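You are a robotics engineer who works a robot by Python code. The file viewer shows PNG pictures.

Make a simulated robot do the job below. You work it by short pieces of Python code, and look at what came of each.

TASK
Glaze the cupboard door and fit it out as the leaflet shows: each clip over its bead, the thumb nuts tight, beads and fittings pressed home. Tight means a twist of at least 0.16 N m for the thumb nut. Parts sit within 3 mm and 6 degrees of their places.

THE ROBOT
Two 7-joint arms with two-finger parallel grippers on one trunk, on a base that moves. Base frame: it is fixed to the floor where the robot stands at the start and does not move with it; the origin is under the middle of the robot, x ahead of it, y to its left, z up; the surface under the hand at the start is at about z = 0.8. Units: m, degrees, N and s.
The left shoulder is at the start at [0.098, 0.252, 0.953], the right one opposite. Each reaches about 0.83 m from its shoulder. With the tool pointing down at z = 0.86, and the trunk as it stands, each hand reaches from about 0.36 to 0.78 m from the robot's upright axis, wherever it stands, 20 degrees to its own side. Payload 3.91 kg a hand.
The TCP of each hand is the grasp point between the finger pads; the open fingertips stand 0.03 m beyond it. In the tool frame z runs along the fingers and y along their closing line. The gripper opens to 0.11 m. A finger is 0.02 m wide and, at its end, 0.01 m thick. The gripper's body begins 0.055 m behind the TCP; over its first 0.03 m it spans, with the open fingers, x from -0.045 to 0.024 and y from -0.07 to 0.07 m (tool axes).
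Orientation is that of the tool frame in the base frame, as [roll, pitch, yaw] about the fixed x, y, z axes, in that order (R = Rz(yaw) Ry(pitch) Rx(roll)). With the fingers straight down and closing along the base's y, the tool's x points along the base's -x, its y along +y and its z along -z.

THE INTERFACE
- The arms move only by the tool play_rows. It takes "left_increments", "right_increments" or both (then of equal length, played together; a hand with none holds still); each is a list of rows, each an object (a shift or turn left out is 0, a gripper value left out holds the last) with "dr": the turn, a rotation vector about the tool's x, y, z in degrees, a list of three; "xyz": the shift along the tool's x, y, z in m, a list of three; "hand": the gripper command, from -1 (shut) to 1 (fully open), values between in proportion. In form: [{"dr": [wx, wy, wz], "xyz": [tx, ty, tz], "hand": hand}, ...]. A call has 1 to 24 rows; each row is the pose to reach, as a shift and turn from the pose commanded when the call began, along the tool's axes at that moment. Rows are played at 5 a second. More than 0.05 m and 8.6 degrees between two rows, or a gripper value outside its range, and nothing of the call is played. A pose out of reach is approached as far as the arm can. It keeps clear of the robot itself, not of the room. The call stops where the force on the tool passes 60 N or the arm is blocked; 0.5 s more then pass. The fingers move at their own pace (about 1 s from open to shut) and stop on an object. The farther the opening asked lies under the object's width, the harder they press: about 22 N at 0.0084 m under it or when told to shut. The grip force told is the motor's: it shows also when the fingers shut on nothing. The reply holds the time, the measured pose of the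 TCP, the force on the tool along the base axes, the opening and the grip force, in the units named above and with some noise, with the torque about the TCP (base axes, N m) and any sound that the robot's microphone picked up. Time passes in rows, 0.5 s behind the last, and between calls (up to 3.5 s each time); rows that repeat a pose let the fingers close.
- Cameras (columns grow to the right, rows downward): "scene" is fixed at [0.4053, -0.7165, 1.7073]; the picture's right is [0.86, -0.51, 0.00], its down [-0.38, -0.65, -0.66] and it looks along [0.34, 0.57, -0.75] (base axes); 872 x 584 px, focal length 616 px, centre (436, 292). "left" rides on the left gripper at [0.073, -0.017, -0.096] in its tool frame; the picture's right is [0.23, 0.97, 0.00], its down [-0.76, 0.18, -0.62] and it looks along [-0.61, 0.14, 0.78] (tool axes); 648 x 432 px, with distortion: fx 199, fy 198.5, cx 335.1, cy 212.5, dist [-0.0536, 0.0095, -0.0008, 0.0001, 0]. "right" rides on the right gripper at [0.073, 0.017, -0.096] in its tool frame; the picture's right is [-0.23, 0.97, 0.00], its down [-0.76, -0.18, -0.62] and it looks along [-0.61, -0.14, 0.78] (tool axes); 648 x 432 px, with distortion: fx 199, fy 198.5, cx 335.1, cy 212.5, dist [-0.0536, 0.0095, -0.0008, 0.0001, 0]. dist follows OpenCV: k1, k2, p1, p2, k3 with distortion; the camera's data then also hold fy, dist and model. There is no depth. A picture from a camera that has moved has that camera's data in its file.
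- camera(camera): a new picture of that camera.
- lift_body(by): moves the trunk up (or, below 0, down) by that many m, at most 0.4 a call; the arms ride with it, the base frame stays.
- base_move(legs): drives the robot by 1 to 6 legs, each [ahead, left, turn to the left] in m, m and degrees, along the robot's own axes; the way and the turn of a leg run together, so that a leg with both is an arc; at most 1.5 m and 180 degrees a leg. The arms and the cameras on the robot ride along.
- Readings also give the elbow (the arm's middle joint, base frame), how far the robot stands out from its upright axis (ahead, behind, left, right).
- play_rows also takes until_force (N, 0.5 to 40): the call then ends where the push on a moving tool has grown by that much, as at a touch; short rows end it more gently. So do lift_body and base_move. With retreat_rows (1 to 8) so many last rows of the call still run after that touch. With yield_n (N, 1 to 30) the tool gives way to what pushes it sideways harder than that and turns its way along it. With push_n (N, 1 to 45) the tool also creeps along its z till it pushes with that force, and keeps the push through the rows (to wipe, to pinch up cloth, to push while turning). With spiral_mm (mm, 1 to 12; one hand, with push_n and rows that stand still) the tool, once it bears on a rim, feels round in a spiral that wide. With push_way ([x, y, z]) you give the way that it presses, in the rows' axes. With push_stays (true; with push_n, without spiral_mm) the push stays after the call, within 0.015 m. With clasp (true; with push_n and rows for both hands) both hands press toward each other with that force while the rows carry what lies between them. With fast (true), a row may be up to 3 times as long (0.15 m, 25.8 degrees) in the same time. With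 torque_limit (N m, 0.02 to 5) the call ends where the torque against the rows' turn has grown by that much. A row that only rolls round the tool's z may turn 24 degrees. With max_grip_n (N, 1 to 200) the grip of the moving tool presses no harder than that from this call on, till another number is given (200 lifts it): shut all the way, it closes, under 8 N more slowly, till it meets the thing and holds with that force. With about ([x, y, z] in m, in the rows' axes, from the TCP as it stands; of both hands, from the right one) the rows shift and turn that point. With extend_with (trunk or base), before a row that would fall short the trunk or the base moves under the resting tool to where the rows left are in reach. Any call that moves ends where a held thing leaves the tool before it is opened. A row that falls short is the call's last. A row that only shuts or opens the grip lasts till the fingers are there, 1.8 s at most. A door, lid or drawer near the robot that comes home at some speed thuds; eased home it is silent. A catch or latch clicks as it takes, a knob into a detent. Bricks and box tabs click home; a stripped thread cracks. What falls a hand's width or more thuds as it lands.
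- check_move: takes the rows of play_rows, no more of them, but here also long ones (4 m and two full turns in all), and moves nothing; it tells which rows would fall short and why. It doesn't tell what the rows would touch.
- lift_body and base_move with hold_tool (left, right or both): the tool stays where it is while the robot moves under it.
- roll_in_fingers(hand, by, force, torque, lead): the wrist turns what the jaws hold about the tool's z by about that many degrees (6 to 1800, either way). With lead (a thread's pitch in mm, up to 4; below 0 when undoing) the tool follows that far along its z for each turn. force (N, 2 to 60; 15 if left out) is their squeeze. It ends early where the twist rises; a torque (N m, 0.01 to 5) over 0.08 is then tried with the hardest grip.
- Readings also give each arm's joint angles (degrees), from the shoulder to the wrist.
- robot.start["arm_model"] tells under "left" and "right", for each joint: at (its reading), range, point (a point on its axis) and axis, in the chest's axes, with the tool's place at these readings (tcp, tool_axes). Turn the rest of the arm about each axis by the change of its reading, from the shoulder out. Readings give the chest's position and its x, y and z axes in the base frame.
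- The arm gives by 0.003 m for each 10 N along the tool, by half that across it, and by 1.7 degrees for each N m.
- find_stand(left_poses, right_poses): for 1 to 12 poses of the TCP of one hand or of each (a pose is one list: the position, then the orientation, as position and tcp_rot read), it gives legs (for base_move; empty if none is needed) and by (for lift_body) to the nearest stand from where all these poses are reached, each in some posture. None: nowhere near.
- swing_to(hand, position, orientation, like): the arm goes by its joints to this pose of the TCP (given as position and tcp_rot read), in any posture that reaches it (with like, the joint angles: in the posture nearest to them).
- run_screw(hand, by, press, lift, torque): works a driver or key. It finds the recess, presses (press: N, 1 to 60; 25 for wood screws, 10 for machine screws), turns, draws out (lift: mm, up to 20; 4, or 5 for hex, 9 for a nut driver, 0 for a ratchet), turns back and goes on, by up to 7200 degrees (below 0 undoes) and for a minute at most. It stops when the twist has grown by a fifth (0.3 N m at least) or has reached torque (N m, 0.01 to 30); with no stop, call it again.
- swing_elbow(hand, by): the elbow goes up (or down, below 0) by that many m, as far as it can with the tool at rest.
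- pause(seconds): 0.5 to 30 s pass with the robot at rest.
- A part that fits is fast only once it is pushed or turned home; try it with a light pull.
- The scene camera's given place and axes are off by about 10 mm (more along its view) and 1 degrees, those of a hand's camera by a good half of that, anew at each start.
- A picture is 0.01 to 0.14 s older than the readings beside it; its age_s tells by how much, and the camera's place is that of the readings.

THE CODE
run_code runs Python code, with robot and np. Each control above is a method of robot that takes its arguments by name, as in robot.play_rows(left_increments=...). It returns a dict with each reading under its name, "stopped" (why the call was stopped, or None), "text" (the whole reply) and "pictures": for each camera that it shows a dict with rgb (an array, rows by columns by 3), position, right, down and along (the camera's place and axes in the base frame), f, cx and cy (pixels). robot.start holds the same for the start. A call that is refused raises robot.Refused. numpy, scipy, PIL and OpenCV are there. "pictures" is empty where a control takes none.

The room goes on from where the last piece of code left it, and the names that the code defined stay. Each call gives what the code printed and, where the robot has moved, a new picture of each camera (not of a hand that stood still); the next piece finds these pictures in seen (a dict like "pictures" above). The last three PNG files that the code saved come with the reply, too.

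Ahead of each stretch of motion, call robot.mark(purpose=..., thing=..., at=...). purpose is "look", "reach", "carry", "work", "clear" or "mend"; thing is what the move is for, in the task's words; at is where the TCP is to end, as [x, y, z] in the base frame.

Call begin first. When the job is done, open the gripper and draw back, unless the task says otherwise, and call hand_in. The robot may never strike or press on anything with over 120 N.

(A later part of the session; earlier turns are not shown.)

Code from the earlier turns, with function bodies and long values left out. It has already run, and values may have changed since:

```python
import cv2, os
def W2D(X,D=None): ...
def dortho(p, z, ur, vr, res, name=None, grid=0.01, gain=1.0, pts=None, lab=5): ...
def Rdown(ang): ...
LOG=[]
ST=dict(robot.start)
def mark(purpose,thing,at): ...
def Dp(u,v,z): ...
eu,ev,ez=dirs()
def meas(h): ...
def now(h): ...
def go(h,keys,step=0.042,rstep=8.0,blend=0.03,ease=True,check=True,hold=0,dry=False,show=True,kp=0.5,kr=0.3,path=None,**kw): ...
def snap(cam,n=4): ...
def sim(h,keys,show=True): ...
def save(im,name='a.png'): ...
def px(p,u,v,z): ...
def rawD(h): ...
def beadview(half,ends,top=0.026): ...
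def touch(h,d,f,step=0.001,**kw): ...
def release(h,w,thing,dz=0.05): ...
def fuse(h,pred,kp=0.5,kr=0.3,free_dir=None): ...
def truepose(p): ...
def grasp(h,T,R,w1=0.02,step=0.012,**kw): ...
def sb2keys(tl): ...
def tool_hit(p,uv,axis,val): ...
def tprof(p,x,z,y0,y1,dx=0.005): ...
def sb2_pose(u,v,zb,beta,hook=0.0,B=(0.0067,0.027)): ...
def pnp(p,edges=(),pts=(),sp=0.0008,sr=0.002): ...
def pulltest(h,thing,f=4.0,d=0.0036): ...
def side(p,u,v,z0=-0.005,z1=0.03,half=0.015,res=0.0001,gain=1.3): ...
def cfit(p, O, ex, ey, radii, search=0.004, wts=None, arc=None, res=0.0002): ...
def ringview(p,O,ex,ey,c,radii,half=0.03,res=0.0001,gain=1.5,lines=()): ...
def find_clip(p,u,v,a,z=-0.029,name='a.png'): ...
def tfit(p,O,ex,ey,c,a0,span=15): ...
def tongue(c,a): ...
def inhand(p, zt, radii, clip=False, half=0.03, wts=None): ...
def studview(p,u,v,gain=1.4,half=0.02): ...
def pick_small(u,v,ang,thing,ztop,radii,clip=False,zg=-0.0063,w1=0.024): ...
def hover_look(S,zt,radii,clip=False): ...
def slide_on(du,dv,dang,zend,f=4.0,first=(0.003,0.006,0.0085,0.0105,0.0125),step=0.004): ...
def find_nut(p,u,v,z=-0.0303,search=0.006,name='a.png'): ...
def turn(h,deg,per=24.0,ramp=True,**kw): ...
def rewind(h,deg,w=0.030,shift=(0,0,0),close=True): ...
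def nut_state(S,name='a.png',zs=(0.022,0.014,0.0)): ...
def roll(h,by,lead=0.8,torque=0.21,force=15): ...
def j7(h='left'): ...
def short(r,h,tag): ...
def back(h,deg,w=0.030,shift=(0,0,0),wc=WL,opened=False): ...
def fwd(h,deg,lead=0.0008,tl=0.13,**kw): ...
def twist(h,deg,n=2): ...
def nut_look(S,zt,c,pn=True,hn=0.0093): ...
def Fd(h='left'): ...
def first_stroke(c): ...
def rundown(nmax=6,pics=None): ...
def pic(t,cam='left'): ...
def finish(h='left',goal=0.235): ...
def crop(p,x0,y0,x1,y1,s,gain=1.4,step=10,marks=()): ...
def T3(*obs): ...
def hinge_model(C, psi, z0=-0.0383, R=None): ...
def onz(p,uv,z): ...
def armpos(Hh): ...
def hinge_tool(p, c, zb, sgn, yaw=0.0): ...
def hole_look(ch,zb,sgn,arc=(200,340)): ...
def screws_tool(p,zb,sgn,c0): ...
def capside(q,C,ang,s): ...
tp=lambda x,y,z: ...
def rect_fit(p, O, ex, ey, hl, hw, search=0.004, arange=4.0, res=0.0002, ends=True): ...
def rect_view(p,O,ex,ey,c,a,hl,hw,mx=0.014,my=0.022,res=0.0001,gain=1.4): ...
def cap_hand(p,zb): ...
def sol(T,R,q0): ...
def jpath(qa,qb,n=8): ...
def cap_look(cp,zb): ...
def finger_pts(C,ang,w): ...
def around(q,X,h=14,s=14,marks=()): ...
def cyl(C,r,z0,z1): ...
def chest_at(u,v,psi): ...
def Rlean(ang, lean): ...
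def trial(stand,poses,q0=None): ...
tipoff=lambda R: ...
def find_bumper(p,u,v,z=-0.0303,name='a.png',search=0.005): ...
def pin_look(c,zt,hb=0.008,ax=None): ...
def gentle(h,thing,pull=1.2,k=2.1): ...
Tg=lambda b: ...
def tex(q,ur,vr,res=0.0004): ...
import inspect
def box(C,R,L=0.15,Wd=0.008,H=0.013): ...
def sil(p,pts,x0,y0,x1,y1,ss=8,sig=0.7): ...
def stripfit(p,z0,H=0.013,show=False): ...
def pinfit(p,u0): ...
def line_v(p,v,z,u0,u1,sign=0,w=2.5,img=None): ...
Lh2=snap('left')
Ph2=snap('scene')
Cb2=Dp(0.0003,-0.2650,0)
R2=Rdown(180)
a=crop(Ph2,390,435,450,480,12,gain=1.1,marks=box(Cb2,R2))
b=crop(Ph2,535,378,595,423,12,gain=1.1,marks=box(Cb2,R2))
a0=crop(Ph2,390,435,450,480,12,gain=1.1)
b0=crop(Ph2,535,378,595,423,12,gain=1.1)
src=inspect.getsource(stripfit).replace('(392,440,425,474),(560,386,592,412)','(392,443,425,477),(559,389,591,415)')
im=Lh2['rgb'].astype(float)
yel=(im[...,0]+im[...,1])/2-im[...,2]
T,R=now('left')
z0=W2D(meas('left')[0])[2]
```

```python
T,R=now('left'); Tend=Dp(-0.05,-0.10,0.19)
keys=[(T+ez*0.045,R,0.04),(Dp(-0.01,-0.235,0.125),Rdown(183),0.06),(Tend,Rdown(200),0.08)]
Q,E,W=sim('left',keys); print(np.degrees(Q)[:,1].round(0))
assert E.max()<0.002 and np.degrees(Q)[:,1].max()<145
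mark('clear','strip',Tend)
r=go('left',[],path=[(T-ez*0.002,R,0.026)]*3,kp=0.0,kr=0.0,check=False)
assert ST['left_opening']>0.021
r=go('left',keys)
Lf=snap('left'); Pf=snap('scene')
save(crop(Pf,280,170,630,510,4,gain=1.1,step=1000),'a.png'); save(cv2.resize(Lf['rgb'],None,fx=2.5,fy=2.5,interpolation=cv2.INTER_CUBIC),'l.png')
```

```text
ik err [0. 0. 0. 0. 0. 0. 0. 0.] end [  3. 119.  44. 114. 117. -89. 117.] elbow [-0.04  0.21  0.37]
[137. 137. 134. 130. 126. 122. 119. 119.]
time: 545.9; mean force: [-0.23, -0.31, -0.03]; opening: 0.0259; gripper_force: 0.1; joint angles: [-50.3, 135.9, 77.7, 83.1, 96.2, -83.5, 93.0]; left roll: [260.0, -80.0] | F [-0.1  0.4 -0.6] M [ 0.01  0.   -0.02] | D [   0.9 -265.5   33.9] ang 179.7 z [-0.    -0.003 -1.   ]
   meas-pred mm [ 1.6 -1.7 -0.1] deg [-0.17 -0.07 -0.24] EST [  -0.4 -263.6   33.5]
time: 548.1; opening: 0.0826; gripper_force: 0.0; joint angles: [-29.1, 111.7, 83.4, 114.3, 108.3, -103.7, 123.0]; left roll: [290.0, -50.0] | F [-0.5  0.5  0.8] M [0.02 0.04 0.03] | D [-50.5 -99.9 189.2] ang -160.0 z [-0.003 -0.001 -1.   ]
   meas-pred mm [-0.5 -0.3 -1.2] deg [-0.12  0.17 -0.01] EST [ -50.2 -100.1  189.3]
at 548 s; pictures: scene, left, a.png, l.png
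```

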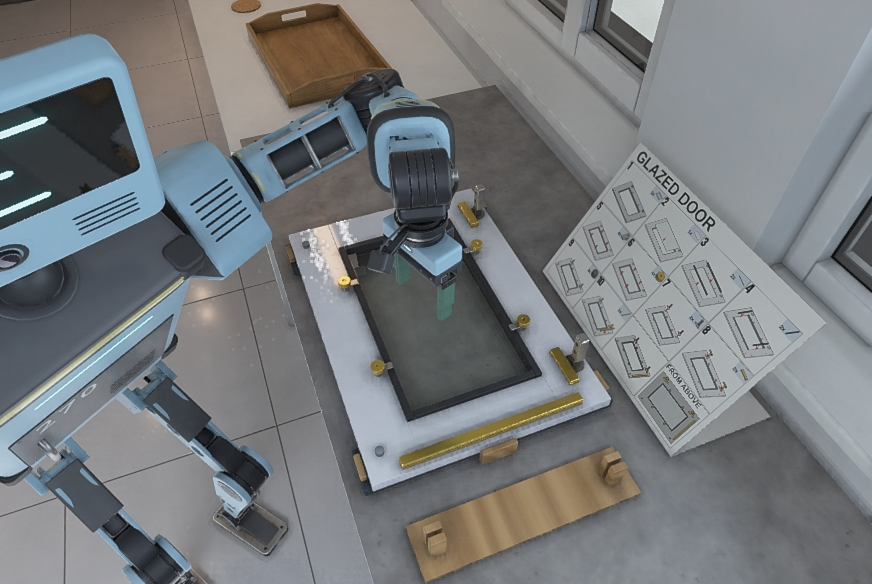

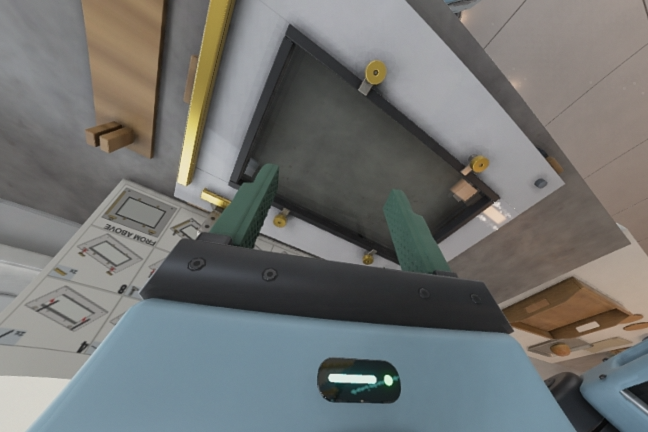

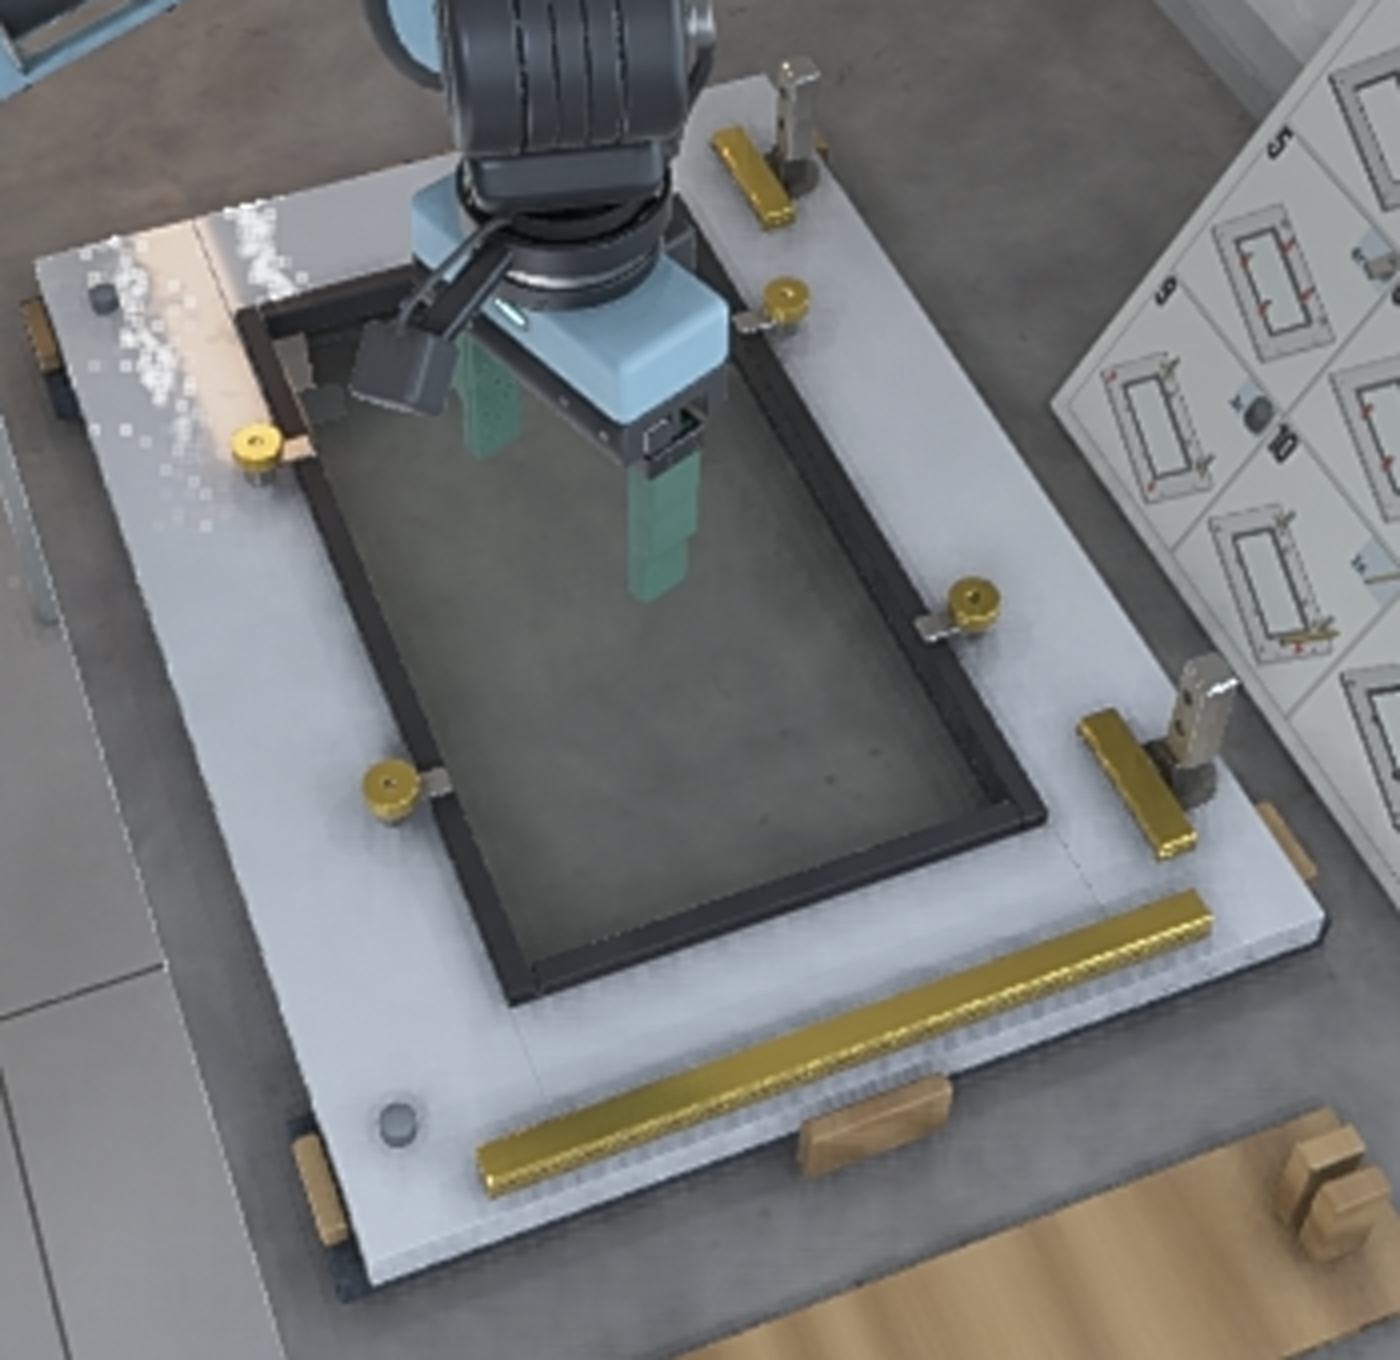

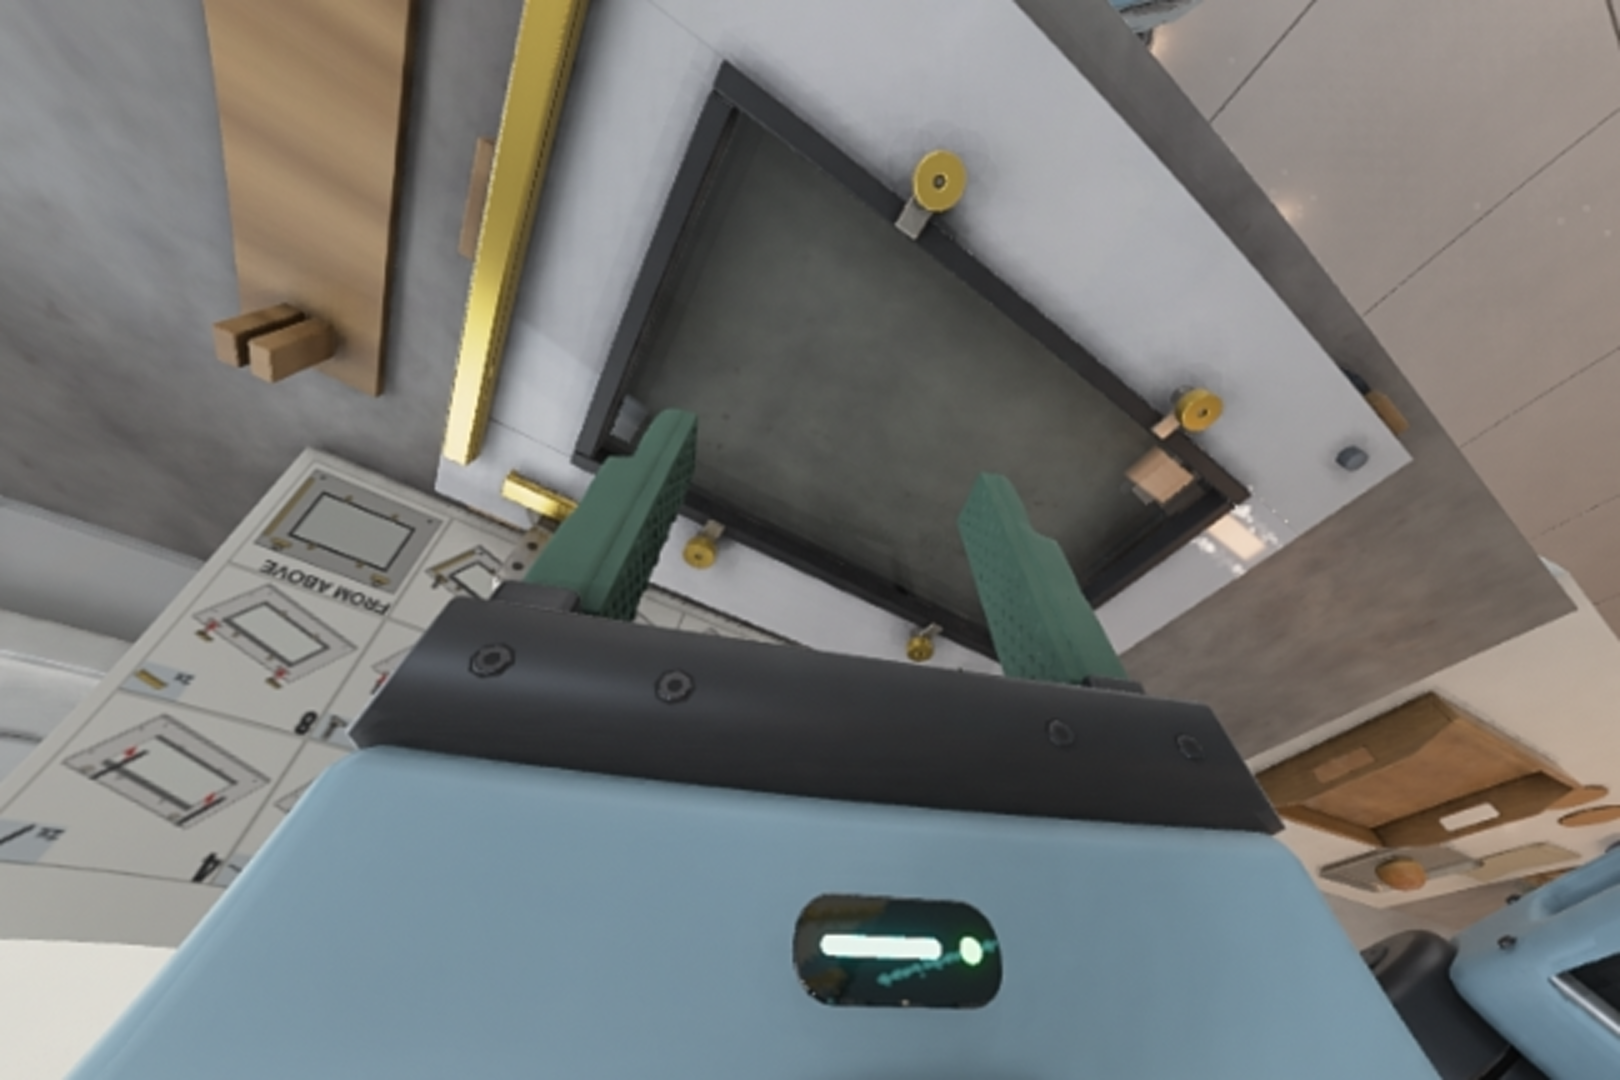

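```python
print('strip',stripfit2(Pf,0.0005)[0].round(2))
a=dortho(Pf,0.008,(-0.22,0.22),(-0.30,0.30),0.0007,gain=1.1,grid=0.05,lab=2)
b=cv2.resize(np.ascontiguousarray(Lf['rgb'][178:248,95:185][::-1,::-1]),None,fx=9,fy=9,interpolation=cv2.INTER_CUBIC)
b=b[:a.shape[0]]; b=np.pad(b,((0,a.shape[0]-b.shape[0]),(0,0),(0,0)))
save(np.hstack([a,b]),'a.png')
for t in LOG:
    ls=t.split('\n'); h=[l for l in ls if l.startswith('heard')]
    if h: print([l for l in ls if l.startswith('time')],h)
print('max force',max(np.linalg.norm(eval(l.split(': ')[1])) for t in LOG for l in t.split('\n') if 'contact_force' in l))
st=robot.start['pictures']['scene']['rgb']; save(np.hstack([st,Pf['rgb']]),'b.png')
```

```text
strip [   0.15 -264.62    0.18  298.46   16.01    0.81]
['time: 48.4'] ['heard: snap']
['time: 65.8'] ['heard: snap']
['time: 80.6'] ['heard: snap']
['time: 98.2'] ['heard: snap']
['time: 99.4'] ['heard: pop']
['time: 102.2'] ['heard: snap']
['time: 444.0'] ['heard: snap']
['time: 459.2'] ['heard: snap']
['time: 469.9'] ['heard: snap']
['time: 482.4'] ['heard: snap']
['time: 499.8'] ['heard: snap']
['time: 500.9'] ['heard: pop']
['time: 504.0'] ['heard: snap']
['time: 523.6'] ['heard: snap']
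['time: 542.5'] ['heard: snap']
max force 12.644761761298628
at 548 s; pictures: a.png, b.png
```

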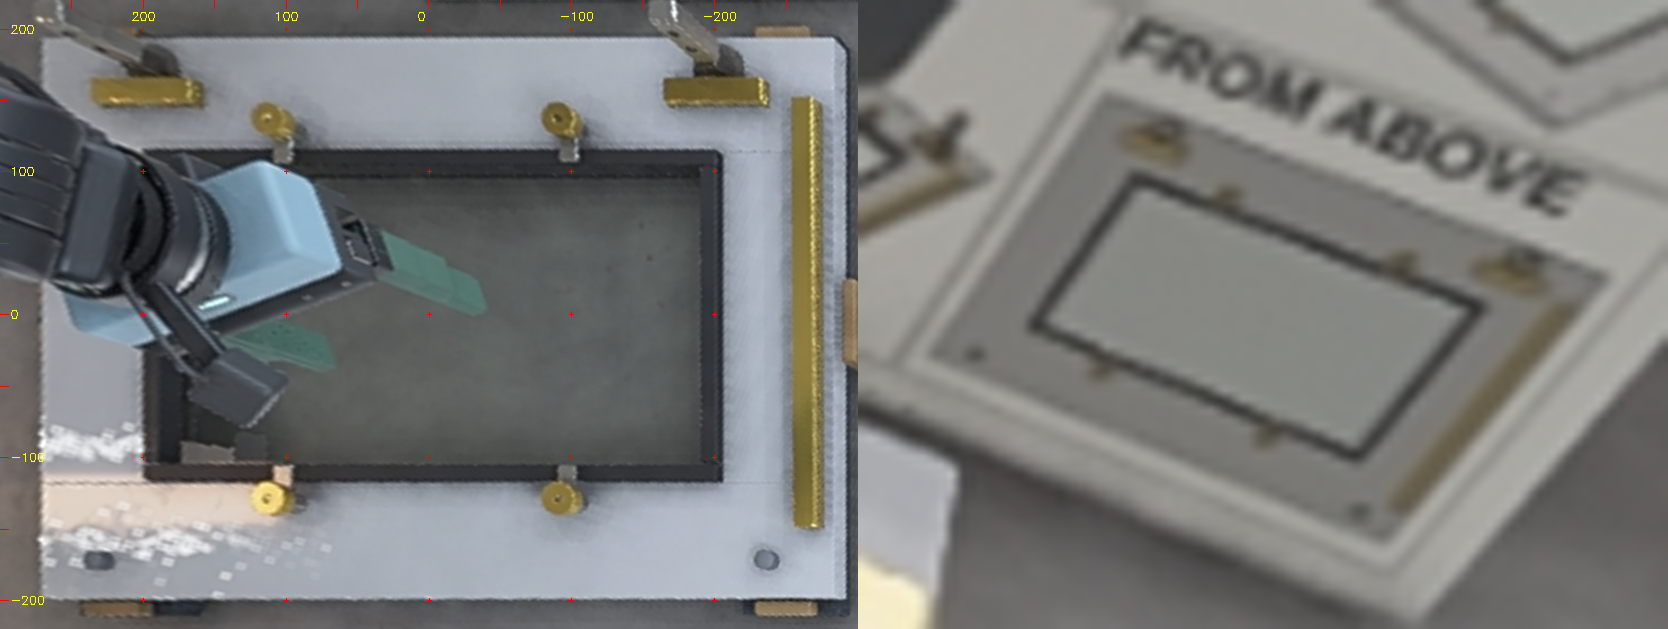

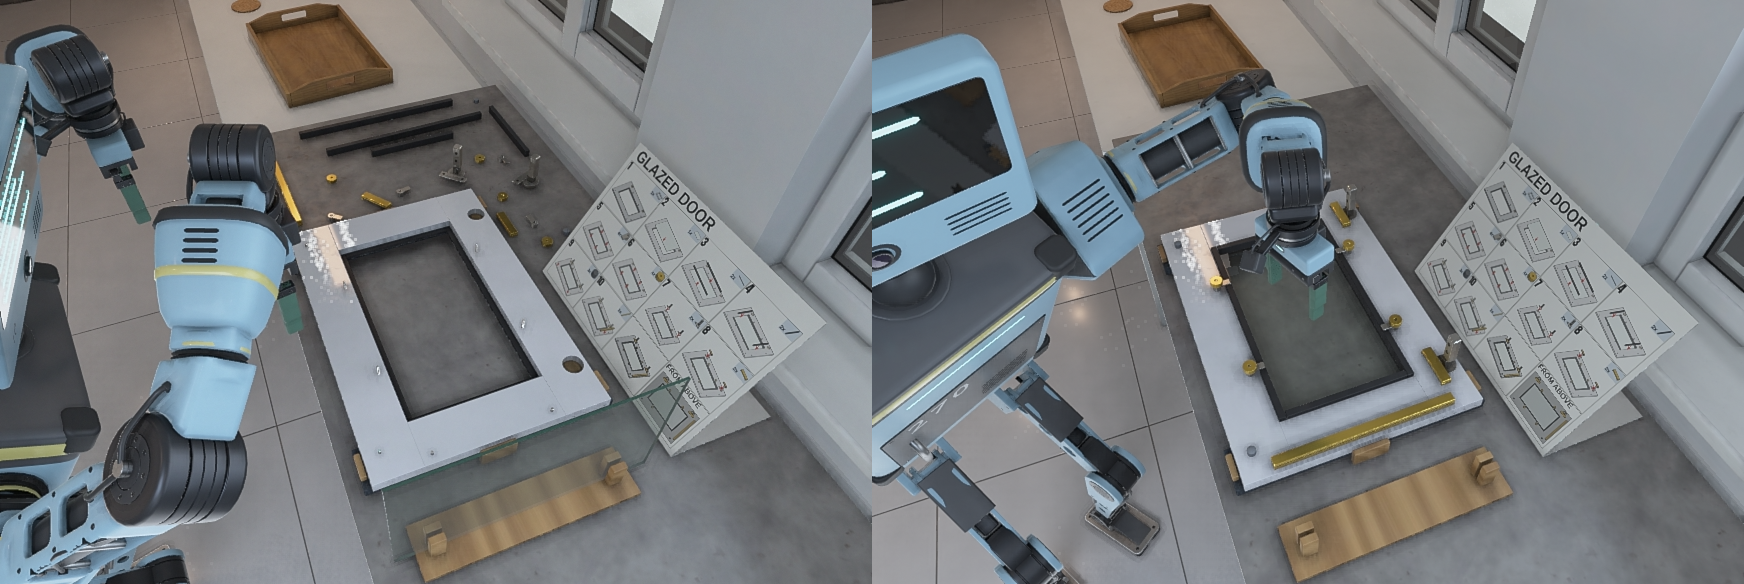

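Request:
hand_in()

```text
Handed in.
```

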